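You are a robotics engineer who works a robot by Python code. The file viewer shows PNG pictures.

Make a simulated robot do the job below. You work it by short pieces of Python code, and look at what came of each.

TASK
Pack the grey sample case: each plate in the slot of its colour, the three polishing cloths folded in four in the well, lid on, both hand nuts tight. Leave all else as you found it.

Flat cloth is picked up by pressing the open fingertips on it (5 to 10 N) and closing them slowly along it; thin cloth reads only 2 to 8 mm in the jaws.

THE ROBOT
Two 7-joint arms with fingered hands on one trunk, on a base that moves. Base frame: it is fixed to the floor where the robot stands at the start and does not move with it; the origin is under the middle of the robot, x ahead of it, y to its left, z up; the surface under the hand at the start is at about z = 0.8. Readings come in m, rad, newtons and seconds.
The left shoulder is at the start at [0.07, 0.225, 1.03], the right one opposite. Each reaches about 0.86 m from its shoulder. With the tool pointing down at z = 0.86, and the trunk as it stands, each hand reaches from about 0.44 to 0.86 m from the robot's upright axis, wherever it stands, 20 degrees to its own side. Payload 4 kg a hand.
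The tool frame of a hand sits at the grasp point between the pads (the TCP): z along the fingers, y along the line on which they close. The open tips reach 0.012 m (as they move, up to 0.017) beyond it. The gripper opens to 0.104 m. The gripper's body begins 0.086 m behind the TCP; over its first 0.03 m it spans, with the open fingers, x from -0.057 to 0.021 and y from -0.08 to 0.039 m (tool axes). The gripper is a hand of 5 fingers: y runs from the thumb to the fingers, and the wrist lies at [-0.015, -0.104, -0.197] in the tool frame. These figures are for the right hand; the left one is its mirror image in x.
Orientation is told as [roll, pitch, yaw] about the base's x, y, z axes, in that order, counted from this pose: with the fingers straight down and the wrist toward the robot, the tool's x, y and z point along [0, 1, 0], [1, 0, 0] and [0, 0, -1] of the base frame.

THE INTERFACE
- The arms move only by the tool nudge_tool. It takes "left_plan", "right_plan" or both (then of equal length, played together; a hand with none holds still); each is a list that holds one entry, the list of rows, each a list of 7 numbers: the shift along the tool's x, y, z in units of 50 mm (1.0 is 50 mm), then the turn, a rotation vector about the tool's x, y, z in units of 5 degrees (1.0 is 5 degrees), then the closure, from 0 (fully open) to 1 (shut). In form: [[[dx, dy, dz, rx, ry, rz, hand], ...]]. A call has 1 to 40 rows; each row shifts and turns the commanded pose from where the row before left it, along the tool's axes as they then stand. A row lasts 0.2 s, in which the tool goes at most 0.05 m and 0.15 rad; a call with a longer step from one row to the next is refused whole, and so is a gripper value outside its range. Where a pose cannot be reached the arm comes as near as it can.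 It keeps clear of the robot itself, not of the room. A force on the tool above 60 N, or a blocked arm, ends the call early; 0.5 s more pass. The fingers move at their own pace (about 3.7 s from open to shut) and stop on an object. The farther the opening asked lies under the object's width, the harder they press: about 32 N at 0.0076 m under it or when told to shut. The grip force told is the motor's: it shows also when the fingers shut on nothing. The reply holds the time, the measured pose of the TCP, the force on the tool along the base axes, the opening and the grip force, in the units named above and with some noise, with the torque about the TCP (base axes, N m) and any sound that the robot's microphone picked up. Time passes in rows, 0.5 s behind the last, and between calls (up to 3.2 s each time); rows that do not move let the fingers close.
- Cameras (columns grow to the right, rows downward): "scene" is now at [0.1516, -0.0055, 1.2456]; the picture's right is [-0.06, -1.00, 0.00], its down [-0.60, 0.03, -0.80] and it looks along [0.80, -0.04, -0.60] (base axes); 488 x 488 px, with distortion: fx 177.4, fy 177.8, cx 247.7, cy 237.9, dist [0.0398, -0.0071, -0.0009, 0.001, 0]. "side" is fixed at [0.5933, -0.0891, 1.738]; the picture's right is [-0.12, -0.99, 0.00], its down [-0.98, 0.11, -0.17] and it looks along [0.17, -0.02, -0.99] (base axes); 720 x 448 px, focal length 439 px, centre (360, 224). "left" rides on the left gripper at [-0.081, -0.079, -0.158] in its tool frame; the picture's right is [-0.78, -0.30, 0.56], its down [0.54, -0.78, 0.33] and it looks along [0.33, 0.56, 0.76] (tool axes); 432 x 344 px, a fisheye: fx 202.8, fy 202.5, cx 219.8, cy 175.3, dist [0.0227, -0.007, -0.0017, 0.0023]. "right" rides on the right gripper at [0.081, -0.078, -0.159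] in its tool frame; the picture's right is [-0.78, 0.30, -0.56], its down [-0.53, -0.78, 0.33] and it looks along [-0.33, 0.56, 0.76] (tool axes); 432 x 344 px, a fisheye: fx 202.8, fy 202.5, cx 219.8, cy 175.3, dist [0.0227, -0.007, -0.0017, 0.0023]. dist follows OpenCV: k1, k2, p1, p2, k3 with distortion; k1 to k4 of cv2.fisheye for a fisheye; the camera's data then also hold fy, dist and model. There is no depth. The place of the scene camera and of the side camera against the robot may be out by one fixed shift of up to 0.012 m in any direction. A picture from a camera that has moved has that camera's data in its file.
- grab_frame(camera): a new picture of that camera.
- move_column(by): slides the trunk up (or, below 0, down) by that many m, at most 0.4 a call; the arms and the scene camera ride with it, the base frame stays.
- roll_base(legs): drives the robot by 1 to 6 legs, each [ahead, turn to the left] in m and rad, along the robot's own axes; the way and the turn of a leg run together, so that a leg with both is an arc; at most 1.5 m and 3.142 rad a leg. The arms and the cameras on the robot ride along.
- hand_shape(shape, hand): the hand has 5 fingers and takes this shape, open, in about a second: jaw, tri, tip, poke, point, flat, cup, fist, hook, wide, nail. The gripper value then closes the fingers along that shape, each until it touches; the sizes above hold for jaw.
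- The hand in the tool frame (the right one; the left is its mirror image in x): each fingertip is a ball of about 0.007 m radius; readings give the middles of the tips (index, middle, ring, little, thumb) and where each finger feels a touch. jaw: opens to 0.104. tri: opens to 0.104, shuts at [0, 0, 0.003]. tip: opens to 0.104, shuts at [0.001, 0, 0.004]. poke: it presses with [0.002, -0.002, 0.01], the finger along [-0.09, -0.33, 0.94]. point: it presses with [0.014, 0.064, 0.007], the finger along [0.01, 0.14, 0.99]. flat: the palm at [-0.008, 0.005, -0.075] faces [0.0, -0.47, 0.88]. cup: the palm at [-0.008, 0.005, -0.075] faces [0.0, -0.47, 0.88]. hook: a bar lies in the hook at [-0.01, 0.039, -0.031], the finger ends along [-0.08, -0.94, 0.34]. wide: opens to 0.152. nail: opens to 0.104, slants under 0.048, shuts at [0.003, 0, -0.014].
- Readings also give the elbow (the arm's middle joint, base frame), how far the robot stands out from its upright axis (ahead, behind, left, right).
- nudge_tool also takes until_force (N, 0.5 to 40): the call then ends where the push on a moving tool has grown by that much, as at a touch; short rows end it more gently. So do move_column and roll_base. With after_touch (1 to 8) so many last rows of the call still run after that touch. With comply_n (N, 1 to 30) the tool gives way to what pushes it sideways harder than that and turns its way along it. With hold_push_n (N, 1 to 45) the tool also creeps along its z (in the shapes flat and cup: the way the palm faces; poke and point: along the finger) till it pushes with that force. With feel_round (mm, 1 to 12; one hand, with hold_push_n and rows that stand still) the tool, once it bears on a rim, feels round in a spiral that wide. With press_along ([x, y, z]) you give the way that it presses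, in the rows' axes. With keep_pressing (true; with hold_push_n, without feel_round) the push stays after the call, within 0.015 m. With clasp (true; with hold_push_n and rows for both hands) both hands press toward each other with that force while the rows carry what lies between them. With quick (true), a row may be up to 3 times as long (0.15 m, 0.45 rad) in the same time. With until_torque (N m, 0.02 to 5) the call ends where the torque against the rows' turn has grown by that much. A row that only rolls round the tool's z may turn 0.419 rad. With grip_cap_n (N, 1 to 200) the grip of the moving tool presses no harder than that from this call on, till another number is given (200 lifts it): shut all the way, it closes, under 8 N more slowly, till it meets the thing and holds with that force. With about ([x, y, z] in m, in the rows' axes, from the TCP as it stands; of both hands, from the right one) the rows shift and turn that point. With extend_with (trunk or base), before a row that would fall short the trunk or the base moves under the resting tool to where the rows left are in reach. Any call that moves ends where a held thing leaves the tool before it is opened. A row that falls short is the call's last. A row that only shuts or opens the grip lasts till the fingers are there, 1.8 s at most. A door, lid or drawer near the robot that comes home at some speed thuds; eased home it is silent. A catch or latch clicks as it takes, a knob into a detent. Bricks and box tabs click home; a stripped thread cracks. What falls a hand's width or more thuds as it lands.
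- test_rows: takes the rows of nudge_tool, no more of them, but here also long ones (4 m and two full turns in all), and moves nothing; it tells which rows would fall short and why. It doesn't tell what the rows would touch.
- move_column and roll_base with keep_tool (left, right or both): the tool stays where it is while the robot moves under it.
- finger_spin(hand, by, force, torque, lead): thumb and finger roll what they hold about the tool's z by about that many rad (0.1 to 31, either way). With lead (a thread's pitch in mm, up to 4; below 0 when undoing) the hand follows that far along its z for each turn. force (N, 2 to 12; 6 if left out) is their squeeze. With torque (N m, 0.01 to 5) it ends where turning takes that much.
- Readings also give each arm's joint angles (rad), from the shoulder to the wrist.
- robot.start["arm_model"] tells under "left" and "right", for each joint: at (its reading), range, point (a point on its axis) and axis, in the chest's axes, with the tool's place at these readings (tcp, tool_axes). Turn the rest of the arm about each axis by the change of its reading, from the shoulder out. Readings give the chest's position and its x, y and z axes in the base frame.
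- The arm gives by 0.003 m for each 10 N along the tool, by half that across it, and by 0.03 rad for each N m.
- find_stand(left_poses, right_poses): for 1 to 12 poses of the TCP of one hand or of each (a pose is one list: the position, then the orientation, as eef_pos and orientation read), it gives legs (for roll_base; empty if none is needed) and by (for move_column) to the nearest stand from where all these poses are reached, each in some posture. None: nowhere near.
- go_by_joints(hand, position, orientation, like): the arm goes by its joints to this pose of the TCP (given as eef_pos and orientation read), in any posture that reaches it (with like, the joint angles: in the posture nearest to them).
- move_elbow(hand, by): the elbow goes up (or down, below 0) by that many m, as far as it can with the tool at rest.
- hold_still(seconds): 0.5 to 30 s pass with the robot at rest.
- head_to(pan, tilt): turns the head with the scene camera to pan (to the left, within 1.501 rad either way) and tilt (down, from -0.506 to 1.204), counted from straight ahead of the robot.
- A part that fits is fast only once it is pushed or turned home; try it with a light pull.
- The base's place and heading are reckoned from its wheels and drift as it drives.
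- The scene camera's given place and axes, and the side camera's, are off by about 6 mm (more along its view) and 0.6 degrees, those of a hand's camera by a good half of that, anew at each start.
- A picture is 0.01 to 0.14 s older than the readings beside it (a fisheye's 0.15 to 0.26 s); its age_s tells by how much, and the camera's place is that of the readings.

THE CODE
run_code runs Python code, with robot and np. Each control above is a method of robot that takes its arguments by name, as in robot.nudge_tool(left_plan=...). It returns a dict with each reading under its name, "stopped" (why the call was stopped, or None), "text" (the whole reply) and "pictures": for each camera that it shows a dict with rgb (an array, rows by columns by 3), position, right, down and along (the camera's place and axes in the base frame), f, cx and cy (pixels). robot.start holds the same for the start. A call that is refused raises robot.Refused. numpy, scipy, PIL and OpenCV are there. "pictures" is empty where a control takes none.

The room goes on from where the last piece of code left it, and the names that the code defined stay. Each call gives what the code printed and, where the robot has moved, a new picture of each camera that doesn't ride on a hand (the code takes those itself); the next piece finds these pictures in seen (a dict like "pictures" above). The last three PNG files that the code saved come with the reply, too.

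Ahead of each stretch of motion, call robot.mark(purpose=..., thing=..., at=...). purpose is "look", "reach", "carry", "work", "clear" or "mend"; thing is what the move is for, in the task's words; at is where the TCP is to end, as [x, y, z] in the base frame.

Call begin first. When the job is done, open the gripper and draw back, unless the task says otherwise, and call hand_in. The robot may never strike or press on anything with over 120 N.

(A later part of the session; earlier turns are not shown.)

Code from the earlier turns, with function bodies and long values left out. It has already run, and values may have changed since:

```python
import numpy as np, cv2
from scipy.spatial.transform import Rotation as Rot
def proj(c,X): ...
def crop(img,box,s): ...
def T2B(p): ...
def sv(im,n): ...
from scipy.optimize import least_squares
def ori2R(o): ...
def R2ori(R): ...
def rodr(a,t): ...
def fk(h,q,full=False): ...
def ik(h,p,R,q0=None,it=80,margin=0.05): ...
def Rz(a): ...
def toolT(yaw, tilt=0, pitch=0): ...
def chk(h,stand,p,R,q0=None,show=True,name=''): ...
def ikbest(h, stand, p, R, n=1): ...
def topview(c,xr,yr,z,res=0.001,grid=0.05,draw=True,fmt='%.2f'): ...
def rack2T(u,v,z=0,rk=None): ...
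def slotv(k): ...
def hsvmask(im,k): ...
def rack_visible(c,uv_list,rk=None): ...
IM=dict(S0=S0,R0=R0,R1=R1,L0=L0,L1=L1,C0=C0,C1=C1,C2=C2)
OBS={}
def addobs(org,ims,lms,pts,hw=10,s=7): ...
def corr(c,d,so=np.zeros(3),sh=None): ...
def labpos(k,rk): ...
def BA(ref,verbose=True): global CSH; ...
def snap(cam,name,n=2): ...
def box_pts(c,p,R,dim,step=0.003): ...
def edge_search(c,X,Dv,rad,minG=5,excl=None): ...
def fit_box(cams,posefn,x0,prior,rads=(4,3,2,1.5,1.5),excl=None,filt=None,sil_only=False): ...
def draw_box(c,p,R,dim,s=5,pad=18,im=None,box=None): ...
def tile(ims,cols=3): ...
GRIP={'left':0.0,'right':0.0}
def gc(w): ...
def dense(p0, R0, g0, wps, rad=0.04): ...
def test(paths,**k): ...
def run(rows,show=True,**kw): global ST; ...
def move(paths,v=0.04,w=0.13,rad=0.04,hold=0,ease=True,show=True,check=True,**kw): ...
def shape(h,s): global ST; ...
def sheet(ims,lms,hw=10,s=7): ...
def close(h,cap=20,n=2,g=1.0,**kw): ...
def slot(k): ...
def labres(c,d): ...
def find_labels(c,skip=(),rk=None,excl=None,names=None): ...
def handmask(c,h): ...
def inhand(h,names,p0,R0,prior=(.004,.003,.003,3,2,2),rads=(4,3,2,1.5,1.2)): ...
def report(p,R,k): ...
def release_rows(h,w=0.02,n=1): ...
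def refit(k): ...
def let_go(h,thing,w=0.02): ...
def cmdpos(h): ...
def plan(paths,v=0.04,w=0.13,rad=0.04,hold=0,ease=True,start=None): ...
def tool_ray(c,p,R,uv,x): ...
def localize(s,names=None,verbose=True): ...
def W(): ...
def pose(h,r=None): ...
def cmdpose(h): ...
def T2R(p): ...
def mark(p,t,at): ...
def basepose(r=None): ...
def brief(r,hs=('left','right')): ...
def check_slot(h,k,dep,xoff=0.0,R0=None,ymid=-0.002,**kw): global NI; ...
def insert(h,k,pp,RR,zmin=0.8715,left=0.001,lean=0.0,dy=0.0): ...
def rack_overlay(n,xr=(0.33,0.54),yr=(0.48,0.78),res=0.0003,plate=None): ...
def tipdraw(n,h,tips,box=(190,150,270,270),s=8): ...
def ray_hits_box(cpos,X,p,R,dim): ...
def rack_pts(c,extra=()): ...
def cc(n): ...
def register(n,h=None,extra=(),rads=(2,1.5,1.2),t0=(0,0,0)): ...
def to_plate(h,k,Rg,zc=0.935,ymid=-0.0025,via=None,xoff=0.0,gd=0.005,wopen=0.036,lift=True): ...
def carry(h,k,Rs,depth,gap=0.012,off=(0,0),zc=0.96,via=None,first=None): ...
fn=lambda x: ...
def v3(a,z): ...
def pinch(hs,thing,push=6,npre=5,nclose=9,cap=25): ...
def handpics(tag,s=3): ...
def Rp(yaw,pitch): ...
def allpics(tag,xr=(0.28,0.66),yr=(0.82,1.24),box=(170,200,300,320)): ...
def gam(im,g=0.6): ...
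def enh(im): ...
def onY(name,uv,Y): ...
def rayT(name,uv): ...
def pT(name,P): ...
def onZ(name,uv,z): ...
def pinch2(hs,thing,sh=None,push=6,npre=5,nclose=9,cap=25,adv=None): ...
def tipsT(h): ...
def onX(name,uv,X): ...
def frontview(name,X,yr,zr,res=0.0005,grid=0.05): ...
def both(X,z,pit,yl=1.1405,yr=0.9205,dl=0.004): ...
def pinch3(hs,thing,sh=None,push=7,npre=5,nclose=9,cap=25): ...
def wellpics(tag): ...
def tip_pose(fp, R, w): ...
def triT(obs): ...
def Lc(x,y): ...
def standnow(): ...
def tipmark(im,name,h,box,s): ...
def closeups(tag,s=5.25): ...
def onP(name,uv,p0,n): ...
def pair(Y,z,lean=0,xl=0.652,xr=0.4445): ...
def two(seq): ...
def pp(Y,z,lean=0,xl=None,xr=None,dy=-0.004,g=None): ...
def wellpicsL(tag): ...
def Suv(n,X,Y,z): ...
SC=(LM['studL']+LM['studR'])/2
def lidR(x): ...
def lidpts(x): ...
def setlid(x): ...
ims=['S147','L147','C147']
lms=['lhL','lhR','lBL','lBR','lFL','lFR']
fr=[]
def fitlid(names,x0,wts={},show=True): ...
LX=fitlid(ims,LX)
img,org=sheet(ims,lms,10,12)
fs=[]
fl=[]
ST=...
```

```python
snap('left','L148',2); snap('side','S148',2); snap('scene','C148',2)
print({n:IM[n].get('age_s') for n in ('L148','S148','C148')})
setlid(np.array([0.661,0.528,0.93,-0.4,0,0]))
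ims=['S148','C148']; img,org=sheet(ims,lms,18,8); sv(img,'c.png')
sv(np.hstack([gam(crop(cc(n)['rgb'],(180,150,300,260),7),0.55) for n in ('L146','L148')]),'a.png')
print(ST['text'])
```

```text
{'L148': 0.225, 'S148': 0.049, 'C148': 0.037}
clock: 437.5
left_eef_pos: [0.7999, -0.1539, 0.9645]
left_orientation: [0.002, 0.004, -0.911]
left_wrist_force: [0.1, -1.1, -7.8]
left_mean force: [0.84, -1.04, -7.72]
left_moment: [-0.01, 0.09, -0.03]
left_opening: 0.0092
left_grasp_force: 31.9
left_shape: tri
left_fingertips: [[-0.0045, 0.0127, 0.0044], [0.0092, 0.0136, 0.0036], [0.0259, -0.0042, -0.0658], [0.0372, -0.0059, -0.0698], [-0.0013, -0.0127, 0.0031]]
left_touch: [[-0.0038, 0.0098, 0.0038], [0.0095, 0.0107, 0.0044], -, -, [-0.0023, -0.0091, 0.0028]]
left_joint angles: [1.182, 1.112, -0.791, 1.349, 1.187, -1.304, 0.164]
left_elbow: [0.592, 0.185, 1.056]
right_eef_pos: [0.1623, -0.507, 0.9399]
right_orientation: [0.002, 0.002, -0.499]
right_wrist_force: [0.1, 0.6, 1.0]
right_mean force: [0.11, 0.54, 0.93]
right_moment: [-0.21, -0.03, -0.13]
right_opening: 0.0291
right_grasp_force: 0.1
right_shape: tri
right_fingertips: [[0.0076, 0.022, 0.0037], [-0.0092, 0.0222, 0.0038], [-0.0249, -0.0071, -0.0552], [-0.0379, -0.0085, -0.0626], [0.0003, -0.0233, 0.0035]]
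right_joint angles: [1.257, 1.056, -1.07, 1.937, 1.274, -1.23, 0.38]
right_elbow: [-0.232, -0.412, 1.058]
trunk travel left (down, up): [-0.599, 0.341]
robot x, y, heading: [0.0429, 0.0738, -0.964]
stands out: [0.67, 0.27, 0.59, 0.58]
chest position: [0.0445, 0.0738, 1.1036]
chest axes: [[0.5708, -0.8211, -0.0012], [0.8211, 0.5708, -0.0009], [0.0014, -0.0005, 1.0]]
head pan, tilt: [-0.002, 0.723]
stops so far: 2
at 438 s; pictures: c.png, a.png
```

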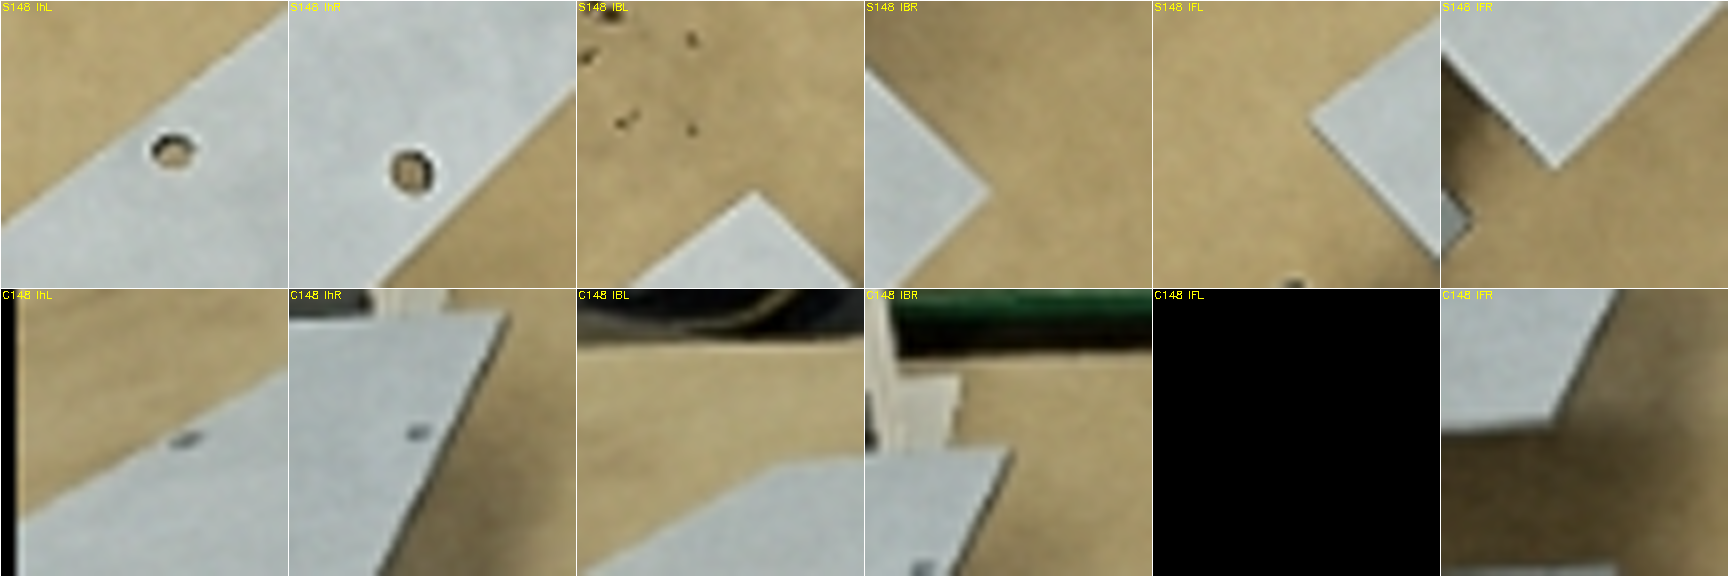

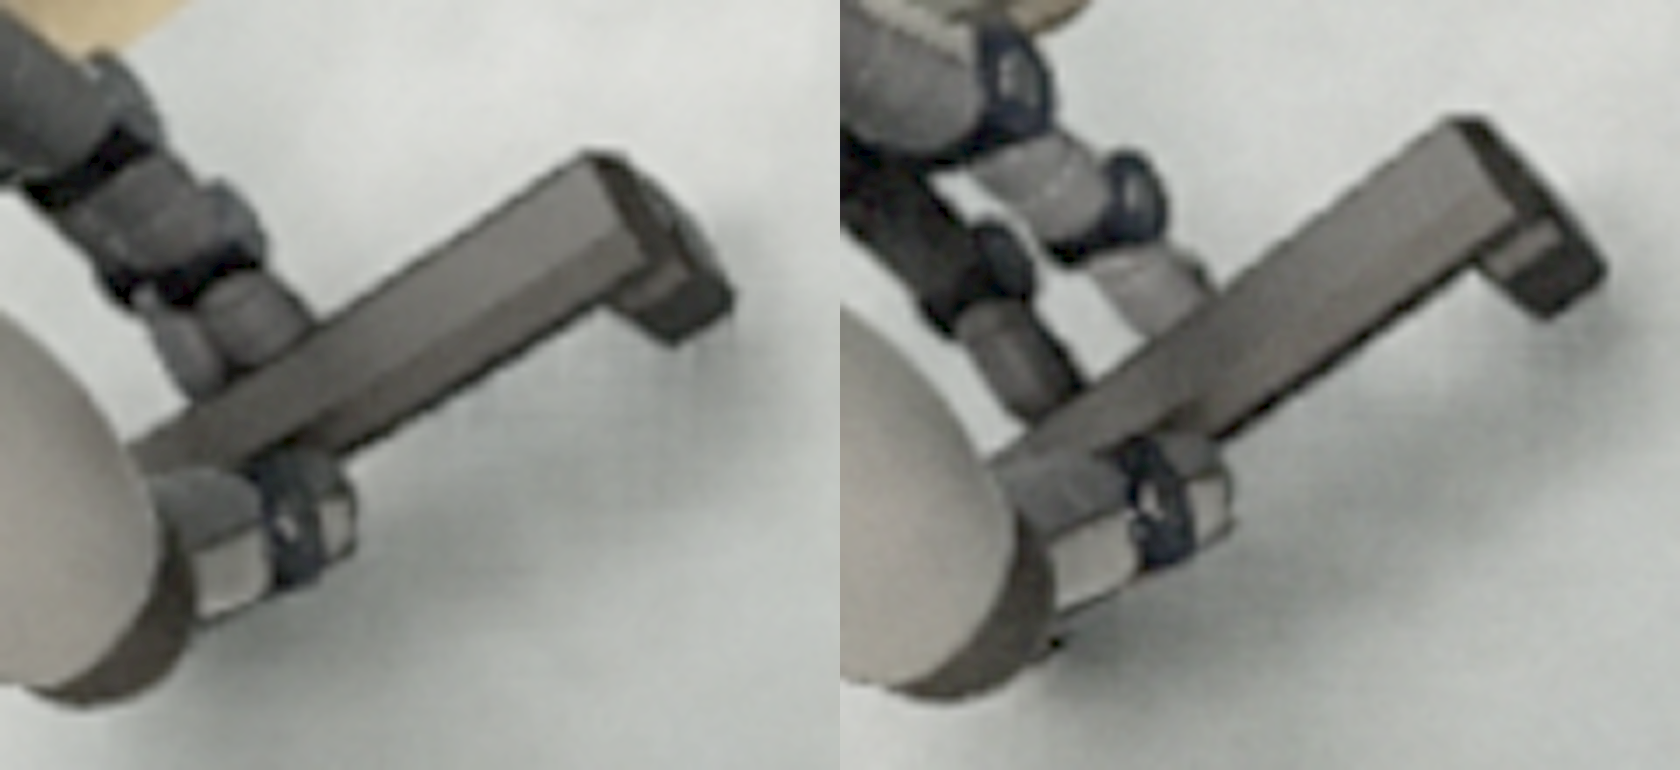

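```python
addobs(org,ims,lms,[(173,152),(412,172),(755,190),(992,191),(1308,120),(1556,171),(186,440),(418,433),(1013,451),(1551,421)],18,8)
LX=fitlid(ims,np.array([0.661,0.528,0.93,-0.4,0,0]))
LX0=fitlid(['S147','C147'],LX)
print(pose('left')[0])
```

```text
lid centre [0.6586 0.5273 0.9292] yaw,about y,about x [-2.32  5.05 -2.09] rms 0.31
{'hL': [0.669, 0.785, 0.9188], 'hR': [0.6482, 0.2695, 0.9395], 'BL': [0.7733, 0.7926, 0.9093], 'BR': [0.7515, 0.2528, 0.931], 'FL': [0.5657, 0.8017, 0.9274], 'FR': [0.5439, 0.2619, 0.949]}
S148 {'lhL': [-0.0, -0.1], 'lhR': [0.3, -0.2], 'lBL': [0.3, 0.0], 'lBR': [0.3, -0.3], 'lFL': [-0.1, 0.2], 'lFR': [0.1, 0.3]}
C148 {'lhL': [-0.2, 0.1], 'lhR': [-0.4, -0.0], 'lBR': [0.2, 0.7], 'lFR': [-0.7, 0.4]}
lid centre [0.6597 0.5283 0.9299] yaw,about y,about x [-4.82  0.83  0.92] rms 0.18
{'hL': [0.6814, 0.7856, 0.9337], 'hR': [0.638, 0.2711, 0.9261], 'BL': [0.7863, 0.7889, 0.9322], 'BR': [0.7409, 0.2503, 0.9242], 'FL': [0.5785, 0.8064, 0.9355], 'FR': [0.533, 0.2678, 0.9275]}
S147 {'lhL': [-0.3, -0.0], 'lhR': [0.4, 0.1], 'lBL': [-0.0, -0.1]}
C147 {'lhL': [0.2, -0.0], 'lhR': [-0.2, 0.0], 'lBR': [-0.0, 0.2], 'lFR': [-0.2, 0.2]}
[0.661  0.5317 0.9645]
at 438 s; pictures: none, as the robot has not moved
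```

```python
mark('carry','lid',(SC[0],SC[1],0.972))
move({'left':[((0.62,0.531,0.978),toolT(-0.6),None),((SC[0]+0.002,SC[1]+0.002,0.975),toolT(-1.0),None)]},v=0.018)
def watch(n=4,dt=0.5):
    global ST
    fs=[]
    for i in range(n):
        ST=robot.hold_still(seconds=dt)
        fs.append(robot.grab_frame(camera='side')['pictures']['side']['rgb']); print(ST['clock'],ST['left_opening'],ST['left_grasp_force'],ST['left_mean force'],np.round(ST['left_fingertips'],4)[[0,1,4]].tolist())
    sv(np.vstack([np.hstack([crop(f,(190,120,250,180),6) for f in fs]),np.hstack([crop(f,(380,335,440,395),6) for f in fs])]),'a.png')
run({'left':[[0,0,0,0,0,0,1.0]]*2},grip_cap_n=20)
watch()
```

```text
t 441.9 stopped: None base [ 0.0126  0.0796 -3.5988] chest z 1.1037
left T [0.4317 0.528  0.9742] oriT [-0.1  0.1 -0.6] F_T [-0.5 -0.6 -5.2] M [0.14 0.34 0.51] open 0.0079 grip 32.4 q [ 1.    1.98 -0.93  2.14  1.6  -0.93  0.36] elb [-0.02  0.61  1.18]
  > left_touch: [[-0.0113, 0.0121, 0.0043], [0.0059, 0.0041, 0.0069], -, -, [-0.007, -0.0105, 0.0036]]
t 443.2 stopped: stopped in row 2 (left hand): the held thing left the tool; the commanded pose is now the measured one base [ 0.0126  0.0795 -3.5988] chest z 1.1037
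left T [0.4328 0.5273 0.9745] oriT [-0.3 -0.1 -1.1] F_T [-0.4  0.8  2.5] M [-0.05  0.09  0.09] open 0.0009 grip 0.0 q [ 1.    1.97 -0.94  2.14  1.61 -0.92  0.34] elb [-0.02  0.61  1.18]
  > left_mean force: [-0.57, 0.84, -1.49]
  > right_mean force: [0.01, 0.11, 0.25]
443.7 0.0 5.4 [0.53, 0.89, 2.79] [[-0.0104, 0.0013, 0.0035], [0.0093, 0.0032, 0.0027], [0.0014, -0.0013, 0.0016]]
444.3 0.0 2.9 [0.55, 0.91, 2.78] [[-0.0096, 0.003, 0.0036], [0.0092, 0.0047, 0.0046], [0.001, -0.0037, 0.0024]]
444.8 0.0 2.8 [0.54, 0.89, 2.78] [[-0.0096, 0.003, 0.0036], [0.0092, 0.0047, 0.0046], [0.001, -0.0037, 0.0024]]
445.3 0.0 3.3 [0.55, 0.92, 2.76] [[-0.0096, 0.003, 0.0036], [0.0088, 0.0041, 0.0035], [0.001, -0.0037, 0.0024]]
at 445 s; pictures: scene, side, a.png
```

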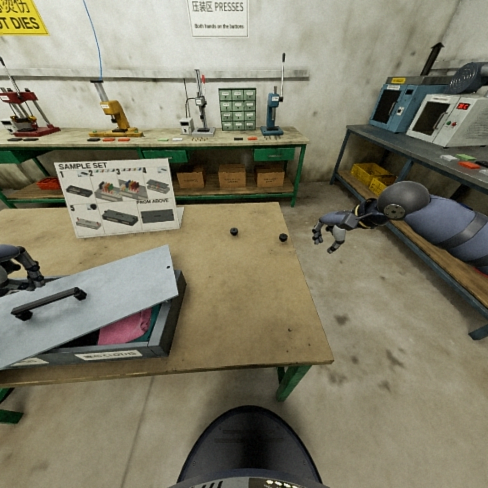

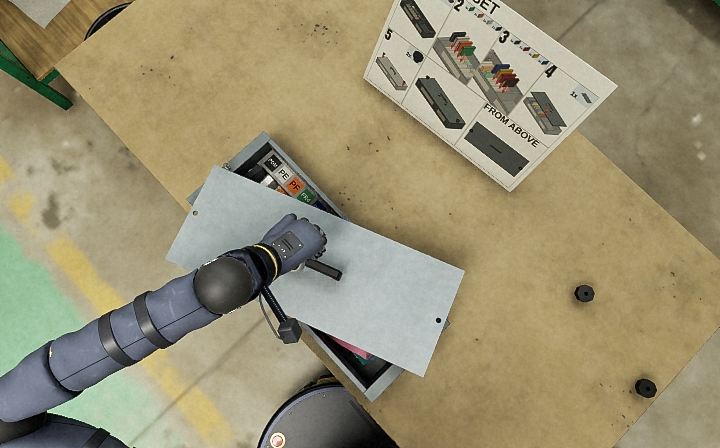

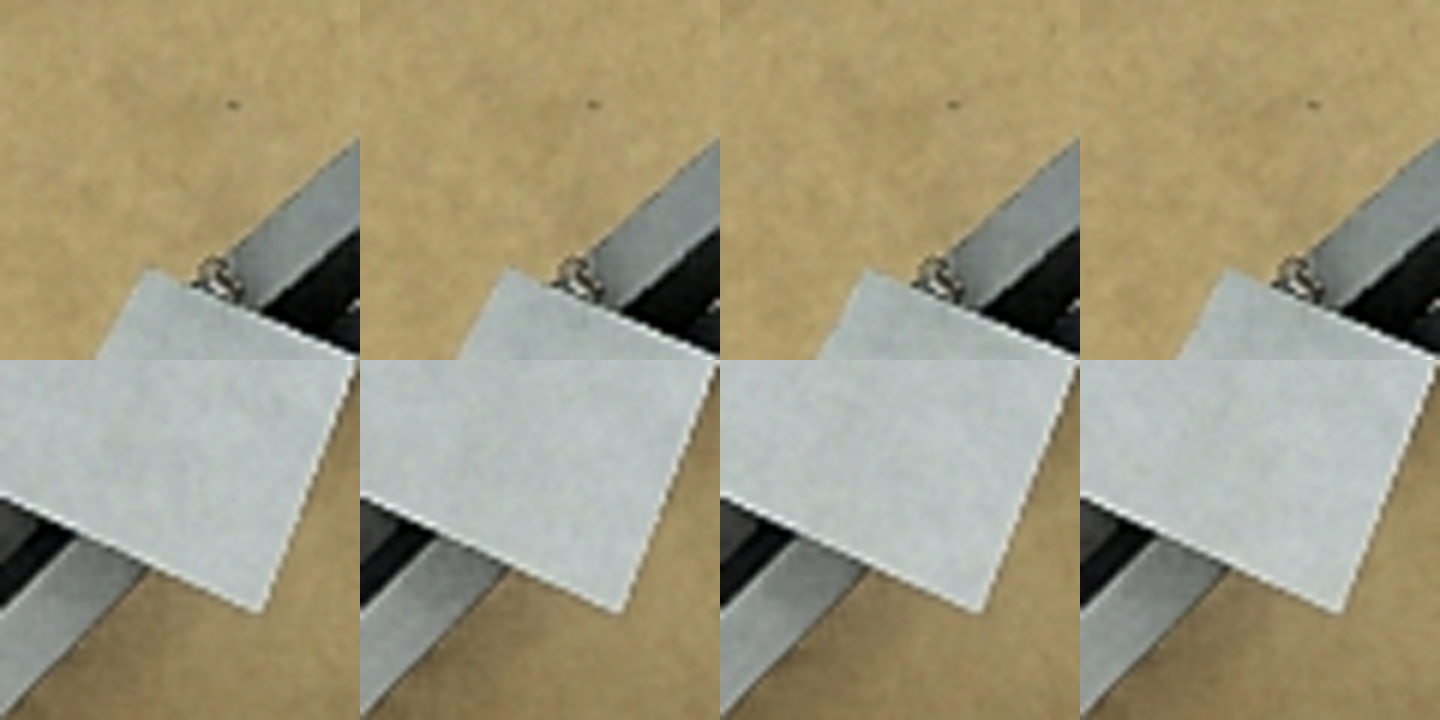

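```python
print([l for l in ST['text'].split('\n') if 'sound' in l.lower() or 'hear' in l.lower()])
GRIP['left']=1.0
for cam,n in (('scene','C149'),('left','L149'),('right','R149'),('side','S149')): snap(cam,n,4)
sv(np.hstack([crop(cc('L149')['rgb'],(0,0,432,344),2),crop(cc('C149')['rgb'],(0,210,215,382),4)]),'a.png')
OBS['S149']={'lhL':np.array([195.,213]),'lhR':np.array([438.5,320]),'lBL':np.array([215,164.5]),'lBR':np.array([464,271.]),'lFL':np.array([165,259.]),'lFR':np.array([423.5,377])}
OBS['C149']={'lhR':np.array([169,266.5]),'lBR':np.array([167.5,244.5]),'lFR':np.array([178.5,293.5])}
LX=fitlid(['S149','C149'],np.array([0.42,0.52,0.9,20,0,0]))
ims=['S149','L149','C149']; img,org=sheet(ims,lms,10,12); sv(img,'c.png')
sv(topview(cc('S149'),(0.15,0.7),(0.15,0.9),0.89,0.0005,0.05),'b.png')
```

```text
[]
lid centre [0.4211 0.5199 0.901 ] yaw,about y,about x [21.57  0.62 -2.98] rms 0.46
{'hL': [0.3262, 0.7597, 0.8895], 'hR': [0.516, 0.28, 0.9124], 'BL': [0.4187, 0.8092, 0.886], 'BR': [0.6174, 0.307, 0.91], 'FL': [0.2247, 0.7327, 0.892], 'FR': [0.4234, 0.2305, 0.916]}
S149 {'lhL': [-0.4, -0.1], 'lhR': [-0.1, 0.0], 'lBL': [0.7, -0.5], 'lBR': [-0.9, 0.0], 'lFL': [0.1, 0.4], 'lFR': [-0.0, 0.2]}
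C149 {'lhR': [0.7, -0.6], 'lBR': [-0.9, 0.2], 'lFR': [0.5, -0.2]}
at 446 s; pictures: a.png, c.png, b.png
```

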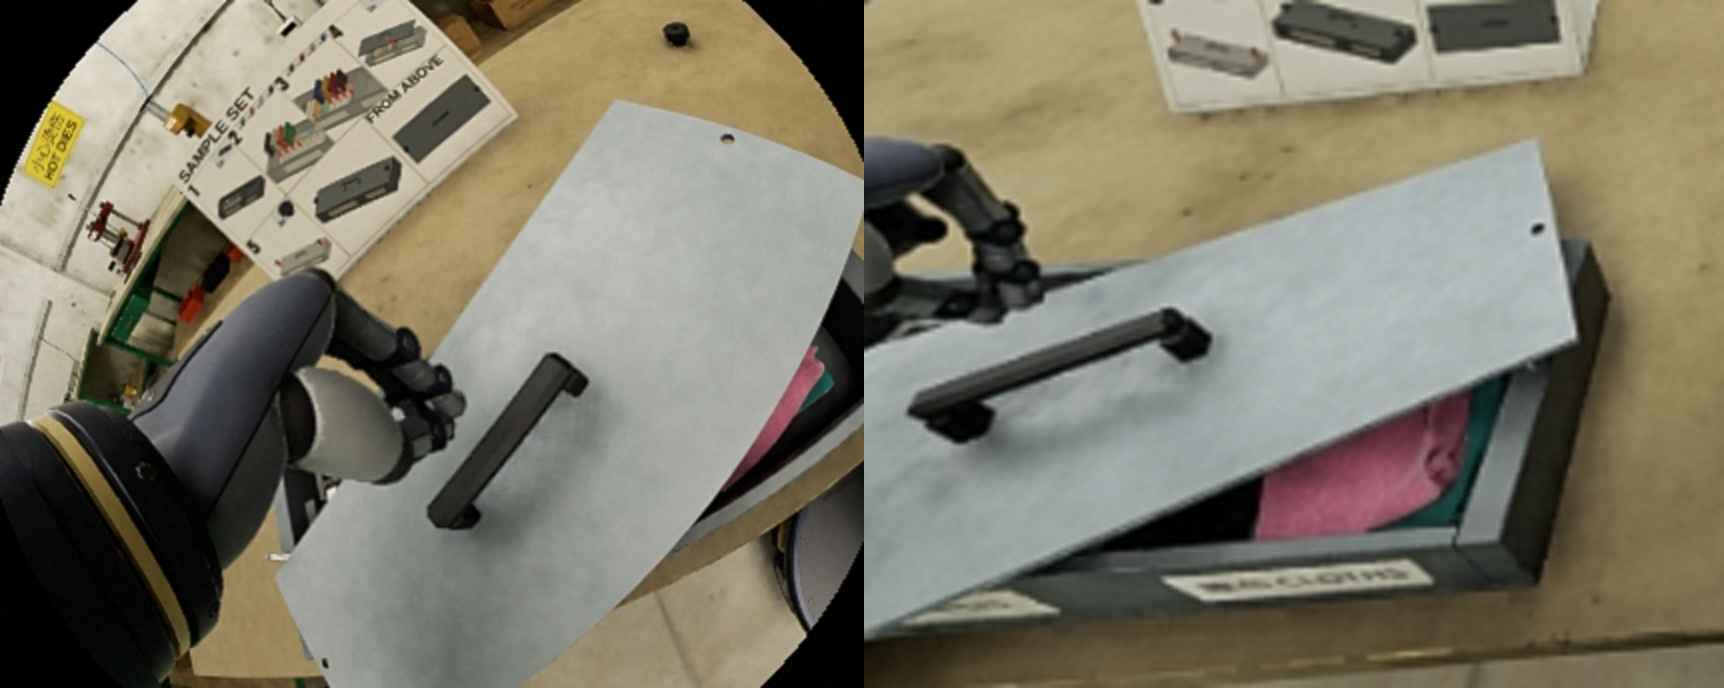

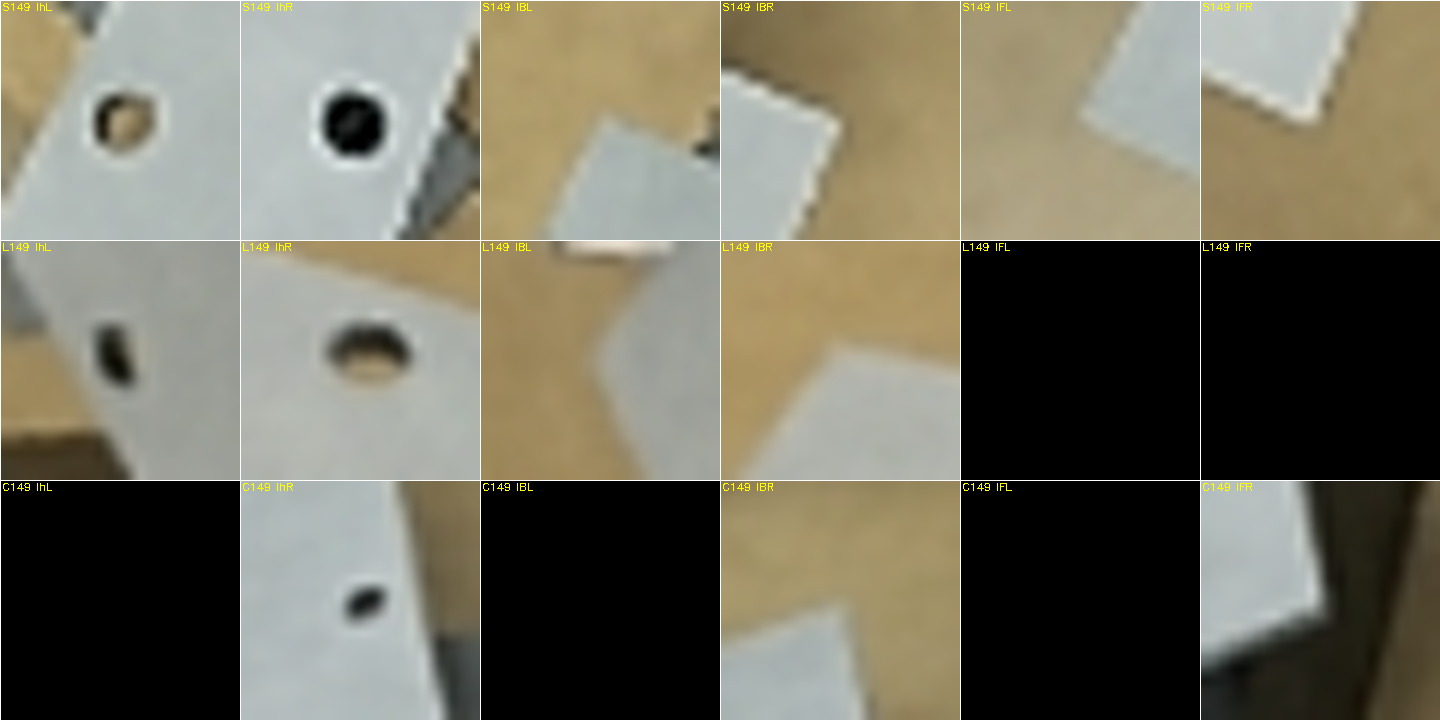

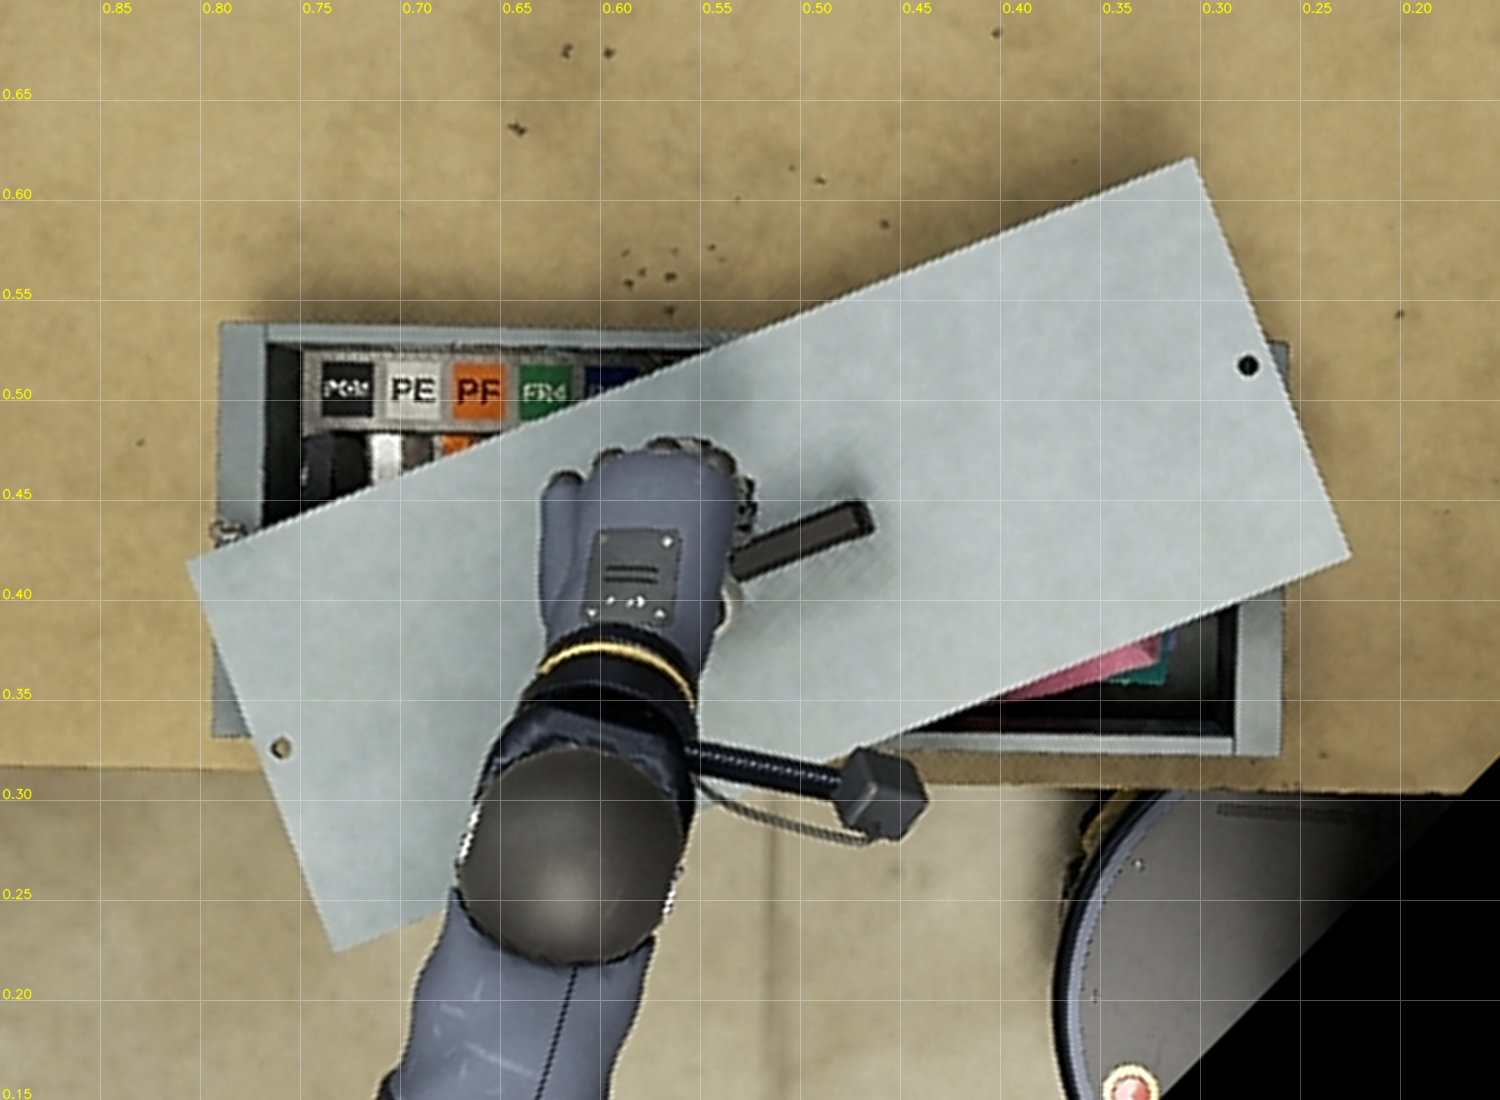

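```python
OBS['S149']={};OBS['C149']={}
addobs(org,ims,lms,[(125,123),(354,125),(607,115),(843,124),(1078,117),(1314,127),(118,356),(369,355),(591,358),(836,343),(365,604),(848,601),(1324,604)],10,12)
def lidR(x): return Rz(x[3])@Rot.from_euler('y',x[4],degrees=True).as_matrix()@Rot.from_euler('x',x[5],degrees=True).as_matrix()
LX=fitlid(ims,LX); LXa=LX.copy()
def overlay(n,x,box,s,zt=0.036,zb=0.022,hw=0.006,hl=0.056):
    im=gam(crop(cc(n)['rgb'],box,s),0.55).copy()
    for zz,col in ((zt,(255,0,0)),(zb,(0,255,0))):
        for xx in (-hw,hw):
            for yy in np.linspace(-hl,hl,9):
                uv=proj(cc(n),T2B(x[:3]+lidR(x)@[xx,yy,zz]))[0]; cv2.circle(im,(int((uv[0]+.5-box[0])*s),int((uv[1]+.5-box[1])*s)),2,col,-1)
    return im
sv(np.hstack([overlay('L149',LX,(205,170,305,270),9),overlay('C149',LX,(0,250,100,350),9)]),'a.png')
stand=standnow()
for c_,yw in (((0.421,0.516,0.922),21.6),((0.374,0.517,0.925),11.6),((0.374,0.517,0.908),11.6),((0.431,0.522,0.925),-1),((0.431,0.522,0.908),-1)):
    q,m=ikbest('left',stand,np.array(c_),toolT(yw)); print(c_,m,q.round(2))
print([ (j['range']) for j in robot.start['arm_model']['left']['joints']] if 'joints' in robot.start['arm_model']['left'] else robot.start['arm_model']['left'].keys())
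```

```text
lid centre [0.4209 0.5193 0.9015] yaw,about y,about x [21.43  0.82 -2.53] rms 0.19
{'hL': [0.3265, 0.7594, 0.8901], 'hR': [0.5153, 0.2793, 0.9129], 'BL': [0.4191, 0.8087, 0.8881], 'BR': [0.6168, 0.3061, 0.9119], 'FL': [0.225, 0.7325, 0.8911], 'FR': [0.4226, 0.2299, 0.9149]}
S149 {'lhL': [-0.1, 0.2], 'lhR': [-0.1, -0.1], 'lBL': [0.3, -0.1], 'lBR': [0.0, -0.2], 'lFL': [-0.4, 0.1], 'lFR': [0.1, 0.3]}
L149 {'lhL': [0.1, -0.0], 'lhR': [-0.0, 0.2], 'lBL': [-0.0, -0.3], 'lBR': [-0.3, -0.2]}
C149 {'lhR': [-0.0, 0.2], 'lBR': [0.2, 0.1], 'lFR': [0.0, 0.2]}
(0.421, 0.516, 0.922) 0.15 [ 1.17  1.9  -1.19  2.32  1.11 -1.1   1.04]
(0.374, 0.517, 0.925) 0.05 [ 1.22  2.11 -1.27  2.39  1.27 -0.91  0.74]
(0.374, 0.517, 0.908) 0.05 [ 1.18  2.1  -1.32  2.39  1.19 -0.86  0.78]
(0.431, 0.522, 0.925) 0.25 [ 1.16  1.93 -1.2   2.18  1.43 -0.87  0.41]
(0.431, 0.522, 0.908) 0.25 [ 1.12  1.93 -1.23  2.18  1.39 -0.81  0.44]
dict_keys(['at', 'range', 'point', 'axis', 'slides', 'tcp', 'tool_axes'])
at 446 s; pictures: a.png
```

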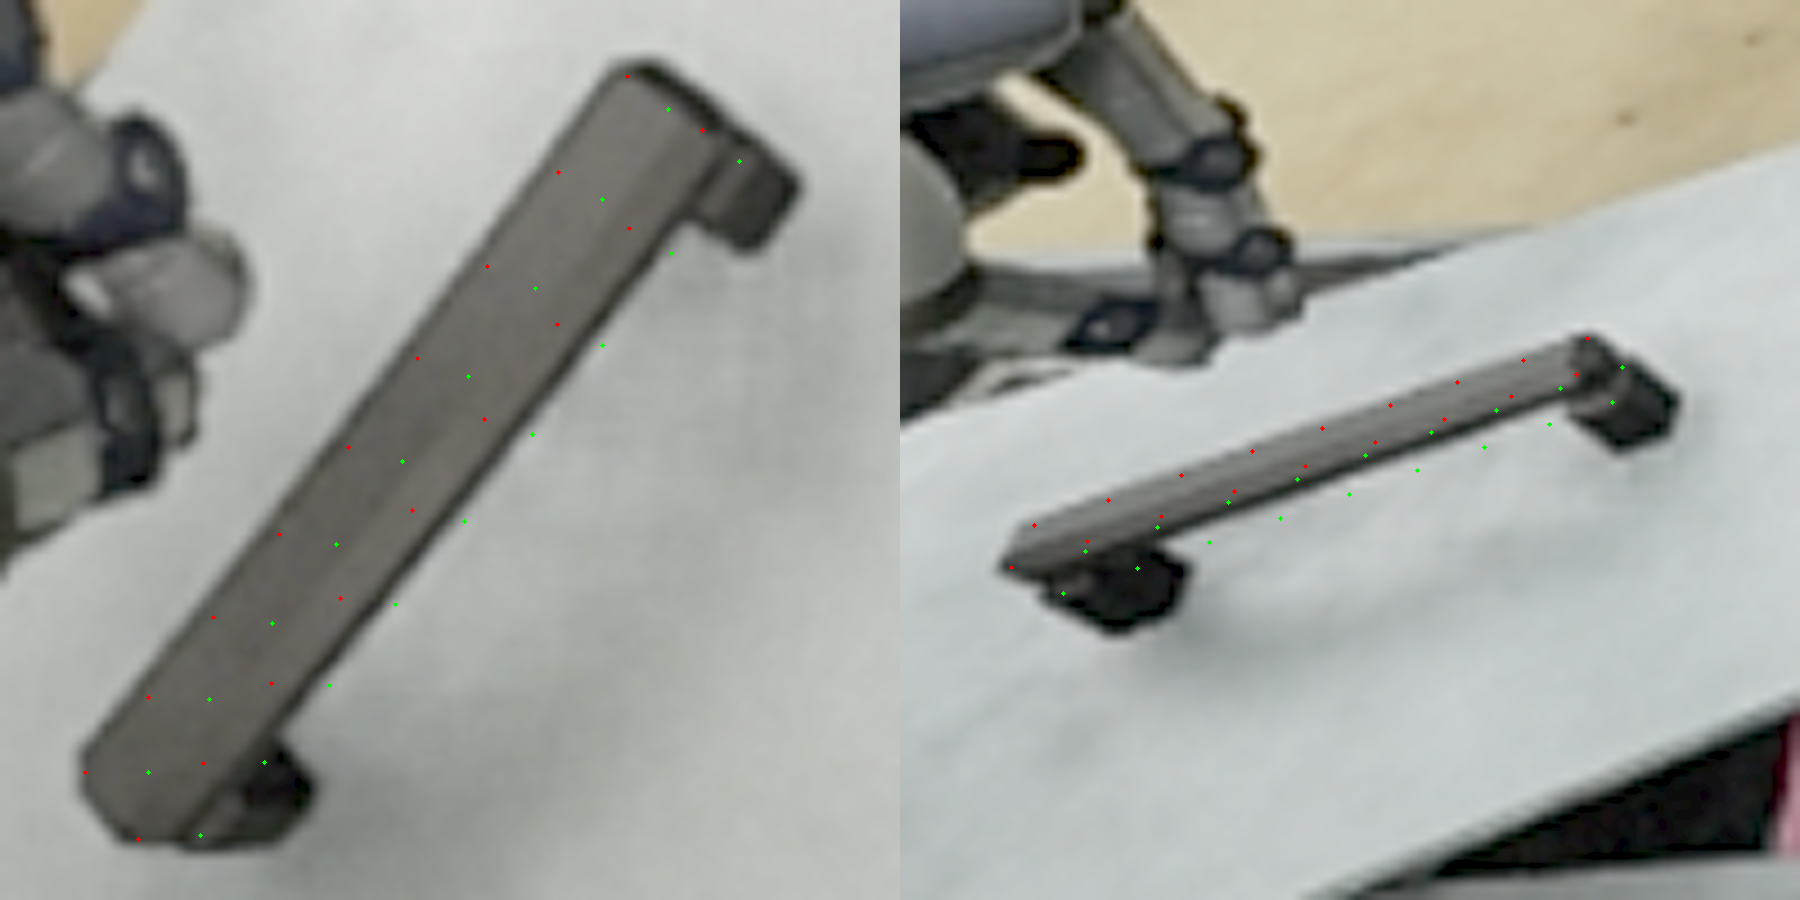

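```python
Rl=lidR(LXa); pg=LXa[:3]+Rl@[0,-0.005,0.025]; Rg=Rl@toolT(0); print(pg)
mark('mend','lid',pg)
shape('left','jaw')
move({'left':[(pg+Rl@[0,0,0.03],Rg,gc(0.05)),(pg,Rg,gc(0.045))]},v=0.012,w=0.08)
print(tipsT('left').tolist())
snap('left','L150',4); snap('side','S150',3); snap('scene','C150',3)
sv(np.hstack([overlay('L150',LXa,(180,150,300,270),7,0.039,0.027,0.008),overlay('C150',LXa,(0,240,120,360),7,0.039,0.027,0.008)]),'a.png')
```

```text
[0.4226 0.5158 0.9267]
left jaw [[-0.0069, 0.055, 0.004], [0.0107, 0.0559, 0.0055], [0.0274, 0.0516, 0.0008], [0.0441, 0.0447, -0.0137], [-0.0008, -0.057, 0.0029]] 0.0976
t 449.7 stopped: None base [ 0.0126  0.0795 -3.5988] chest z 1.1037
left T [0.4212 0.5161 0.9267] oriT [-2.7  0.8 21.3] F_T [-1.3  1.5  0.9] M [-0.29 -0.16  0.14] open 0.045 grip 0.1 q [ 0.91  1.97 -1.    2.3   1.2  -0.96  1.05] elb [-0.01  0.62  1.18]
[[0.4505, 0.5205, 0.9228], [0.4453, 0.5361, 0.9214], [0.4386, 0.5528, 0.9246], [0.4361, 0.5673, 0.9362], [0.3923, 0.5051, 0.924]]
at 450 s; pictures: scene, side, a.png
```

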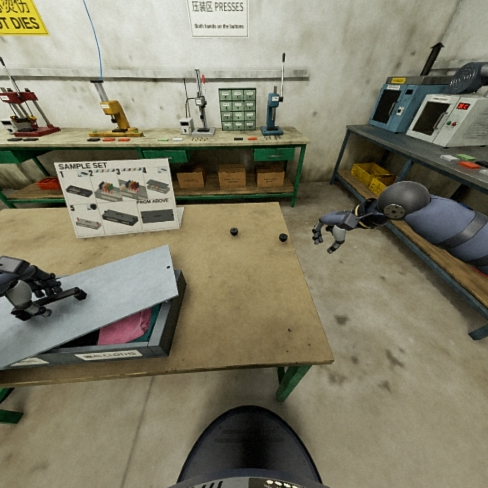

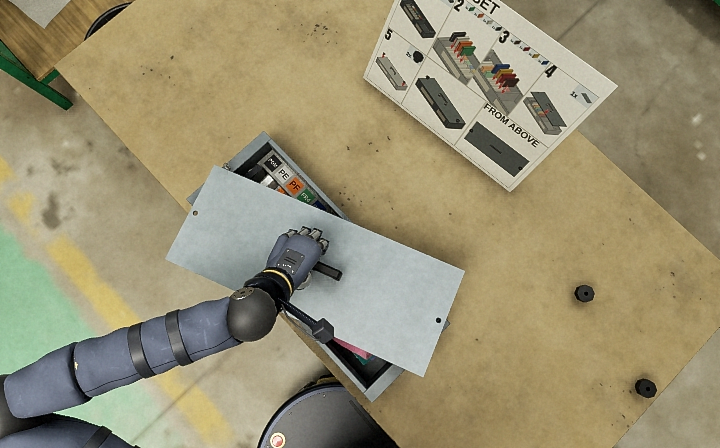

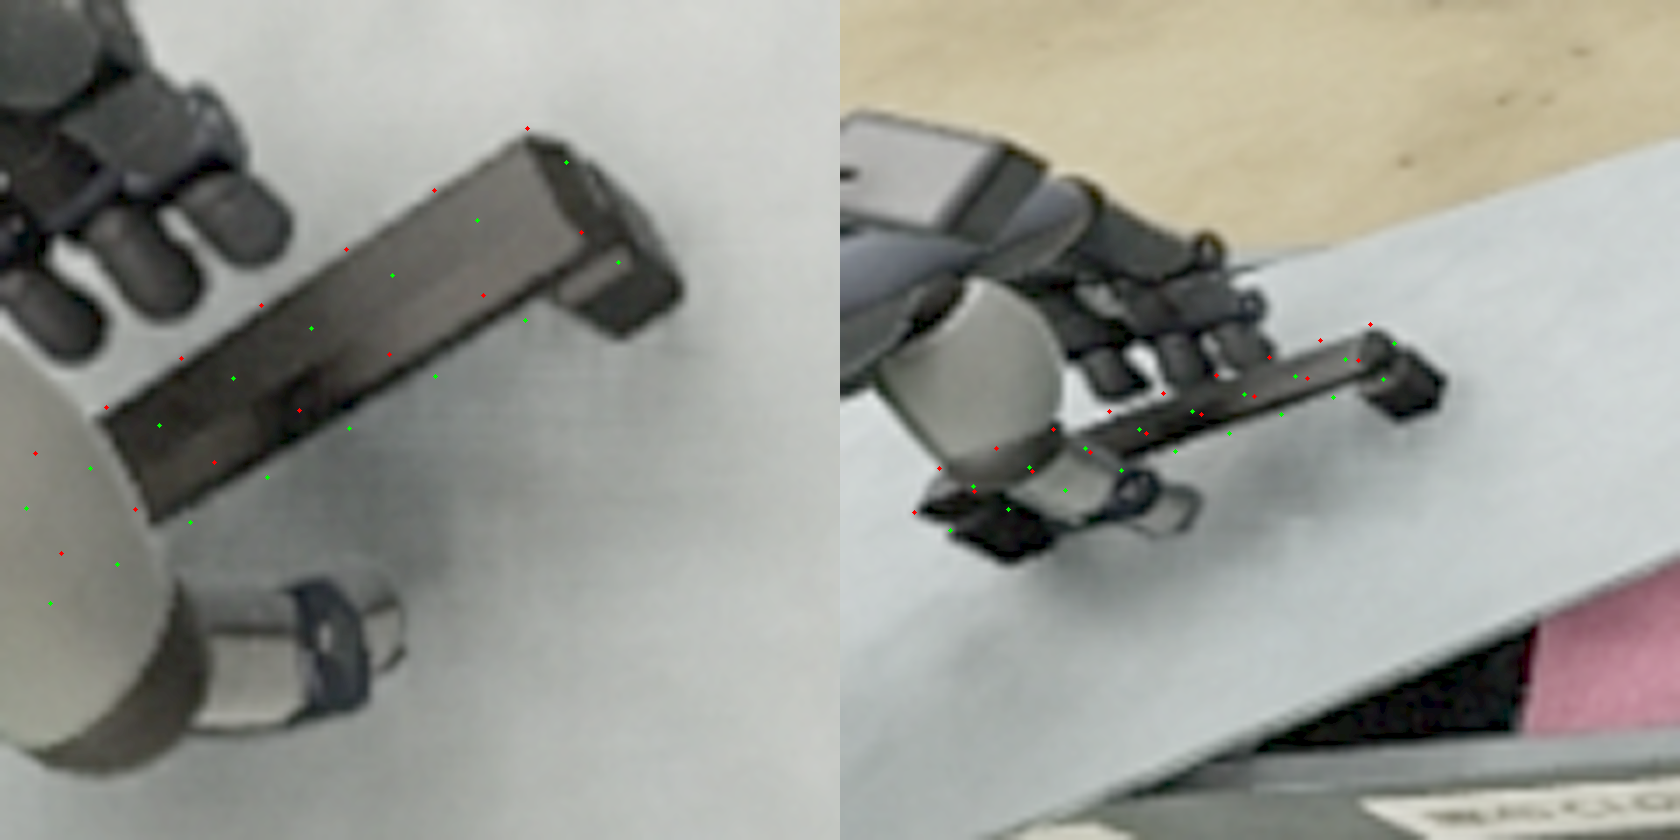

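```python
mark('mend','lid',pg)
run({'left':[[0,0,0,0,0,0,gc(0.003)]]*2},grip_cap_n=200)
print(np.round(ST['left_fingertips'],4).tolist())
watch(3)
snap('left','L151',4); snap('side','S151',3); snap('scene','C151',3)
sv(np.hstack([overlay('L151',LXa,(180,150,300,270),7,0.039,0.027,0.008),overlay('C151',LXa,(0,240,120,360),7,0.039,0.027,0.008)]),'b.png')
print(ST.get('left_touch'),ST['left_moment'])
```

```text
t 452.0 stopped: None base [ 0.0126  0.0796 -3.5988] chest z 1.1037
left T [0.421  0.5169 0.9264] oriT [-2.6  0.8 21.3] F_T [-1.4  1.5  1.3] M [-0.05 -0.26  0.04] open 0.009 grip 26.9 q [ 0.91  1.97 -1.    2.29  1.2  -0.96  1.05] elb [-0.01  0.62  1.18]
  > left_mean force: [0.74, 2.04, 1.16]
  > left_touch: [[-0.0129, 0.0065, 0.0044], [0.0105, 0.0068, 0.0026], [0.0263, 0.0076, -0.0005], [0.0431, 0.0077, -0.0103], [-0.0032, -0.0111, 0.003]]
  > right_mean force: [0.5, -0.38, 0.03]
[[-0.0126, 0.0106, 0.0041], [0.0093, 0.0115, 0.0025], [0.0274, 0.0116, 0.0], [0.0415, 0.011, -0.0128], [-0.0031, -0.0147, 0.0024]]
452.5 0.0097 28.5 [-0.68, 1.42, 1.48] [[-0.007, 0.0115, 0.0042], [0.0105, 0.0124, 0.003], [-0.0009, -0.0142, 0.004]]
453.0 0.0095 27.4 [-0.4, 1.62, 1.4] [[-0.0061, 0.0124, 0.0042], [0.0092, 0.0126, 0.0043], [-0.0009, -0.0142, 0.004]]
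453.5 0.0095 27.2 [-0.01, 1.77, 1.28] [[-0.0061, 0.0124, 0.0042], [0.0101, 0.0117, 0.0042], [-0.0009, -0.0142, 0.004]]
[[-0.0073, 0.0092, 0.0039], [0.01, 0.0077, 0.0038], [0.0269, 0.0064, -0.0006], [0.0417, 0.0071, -0.0101], [-0.0012, -0.0101, 0.0034]] [-0.25, 0.02, -0.04]
at 454 s; pictures: scene, side, a.png, b.png
```

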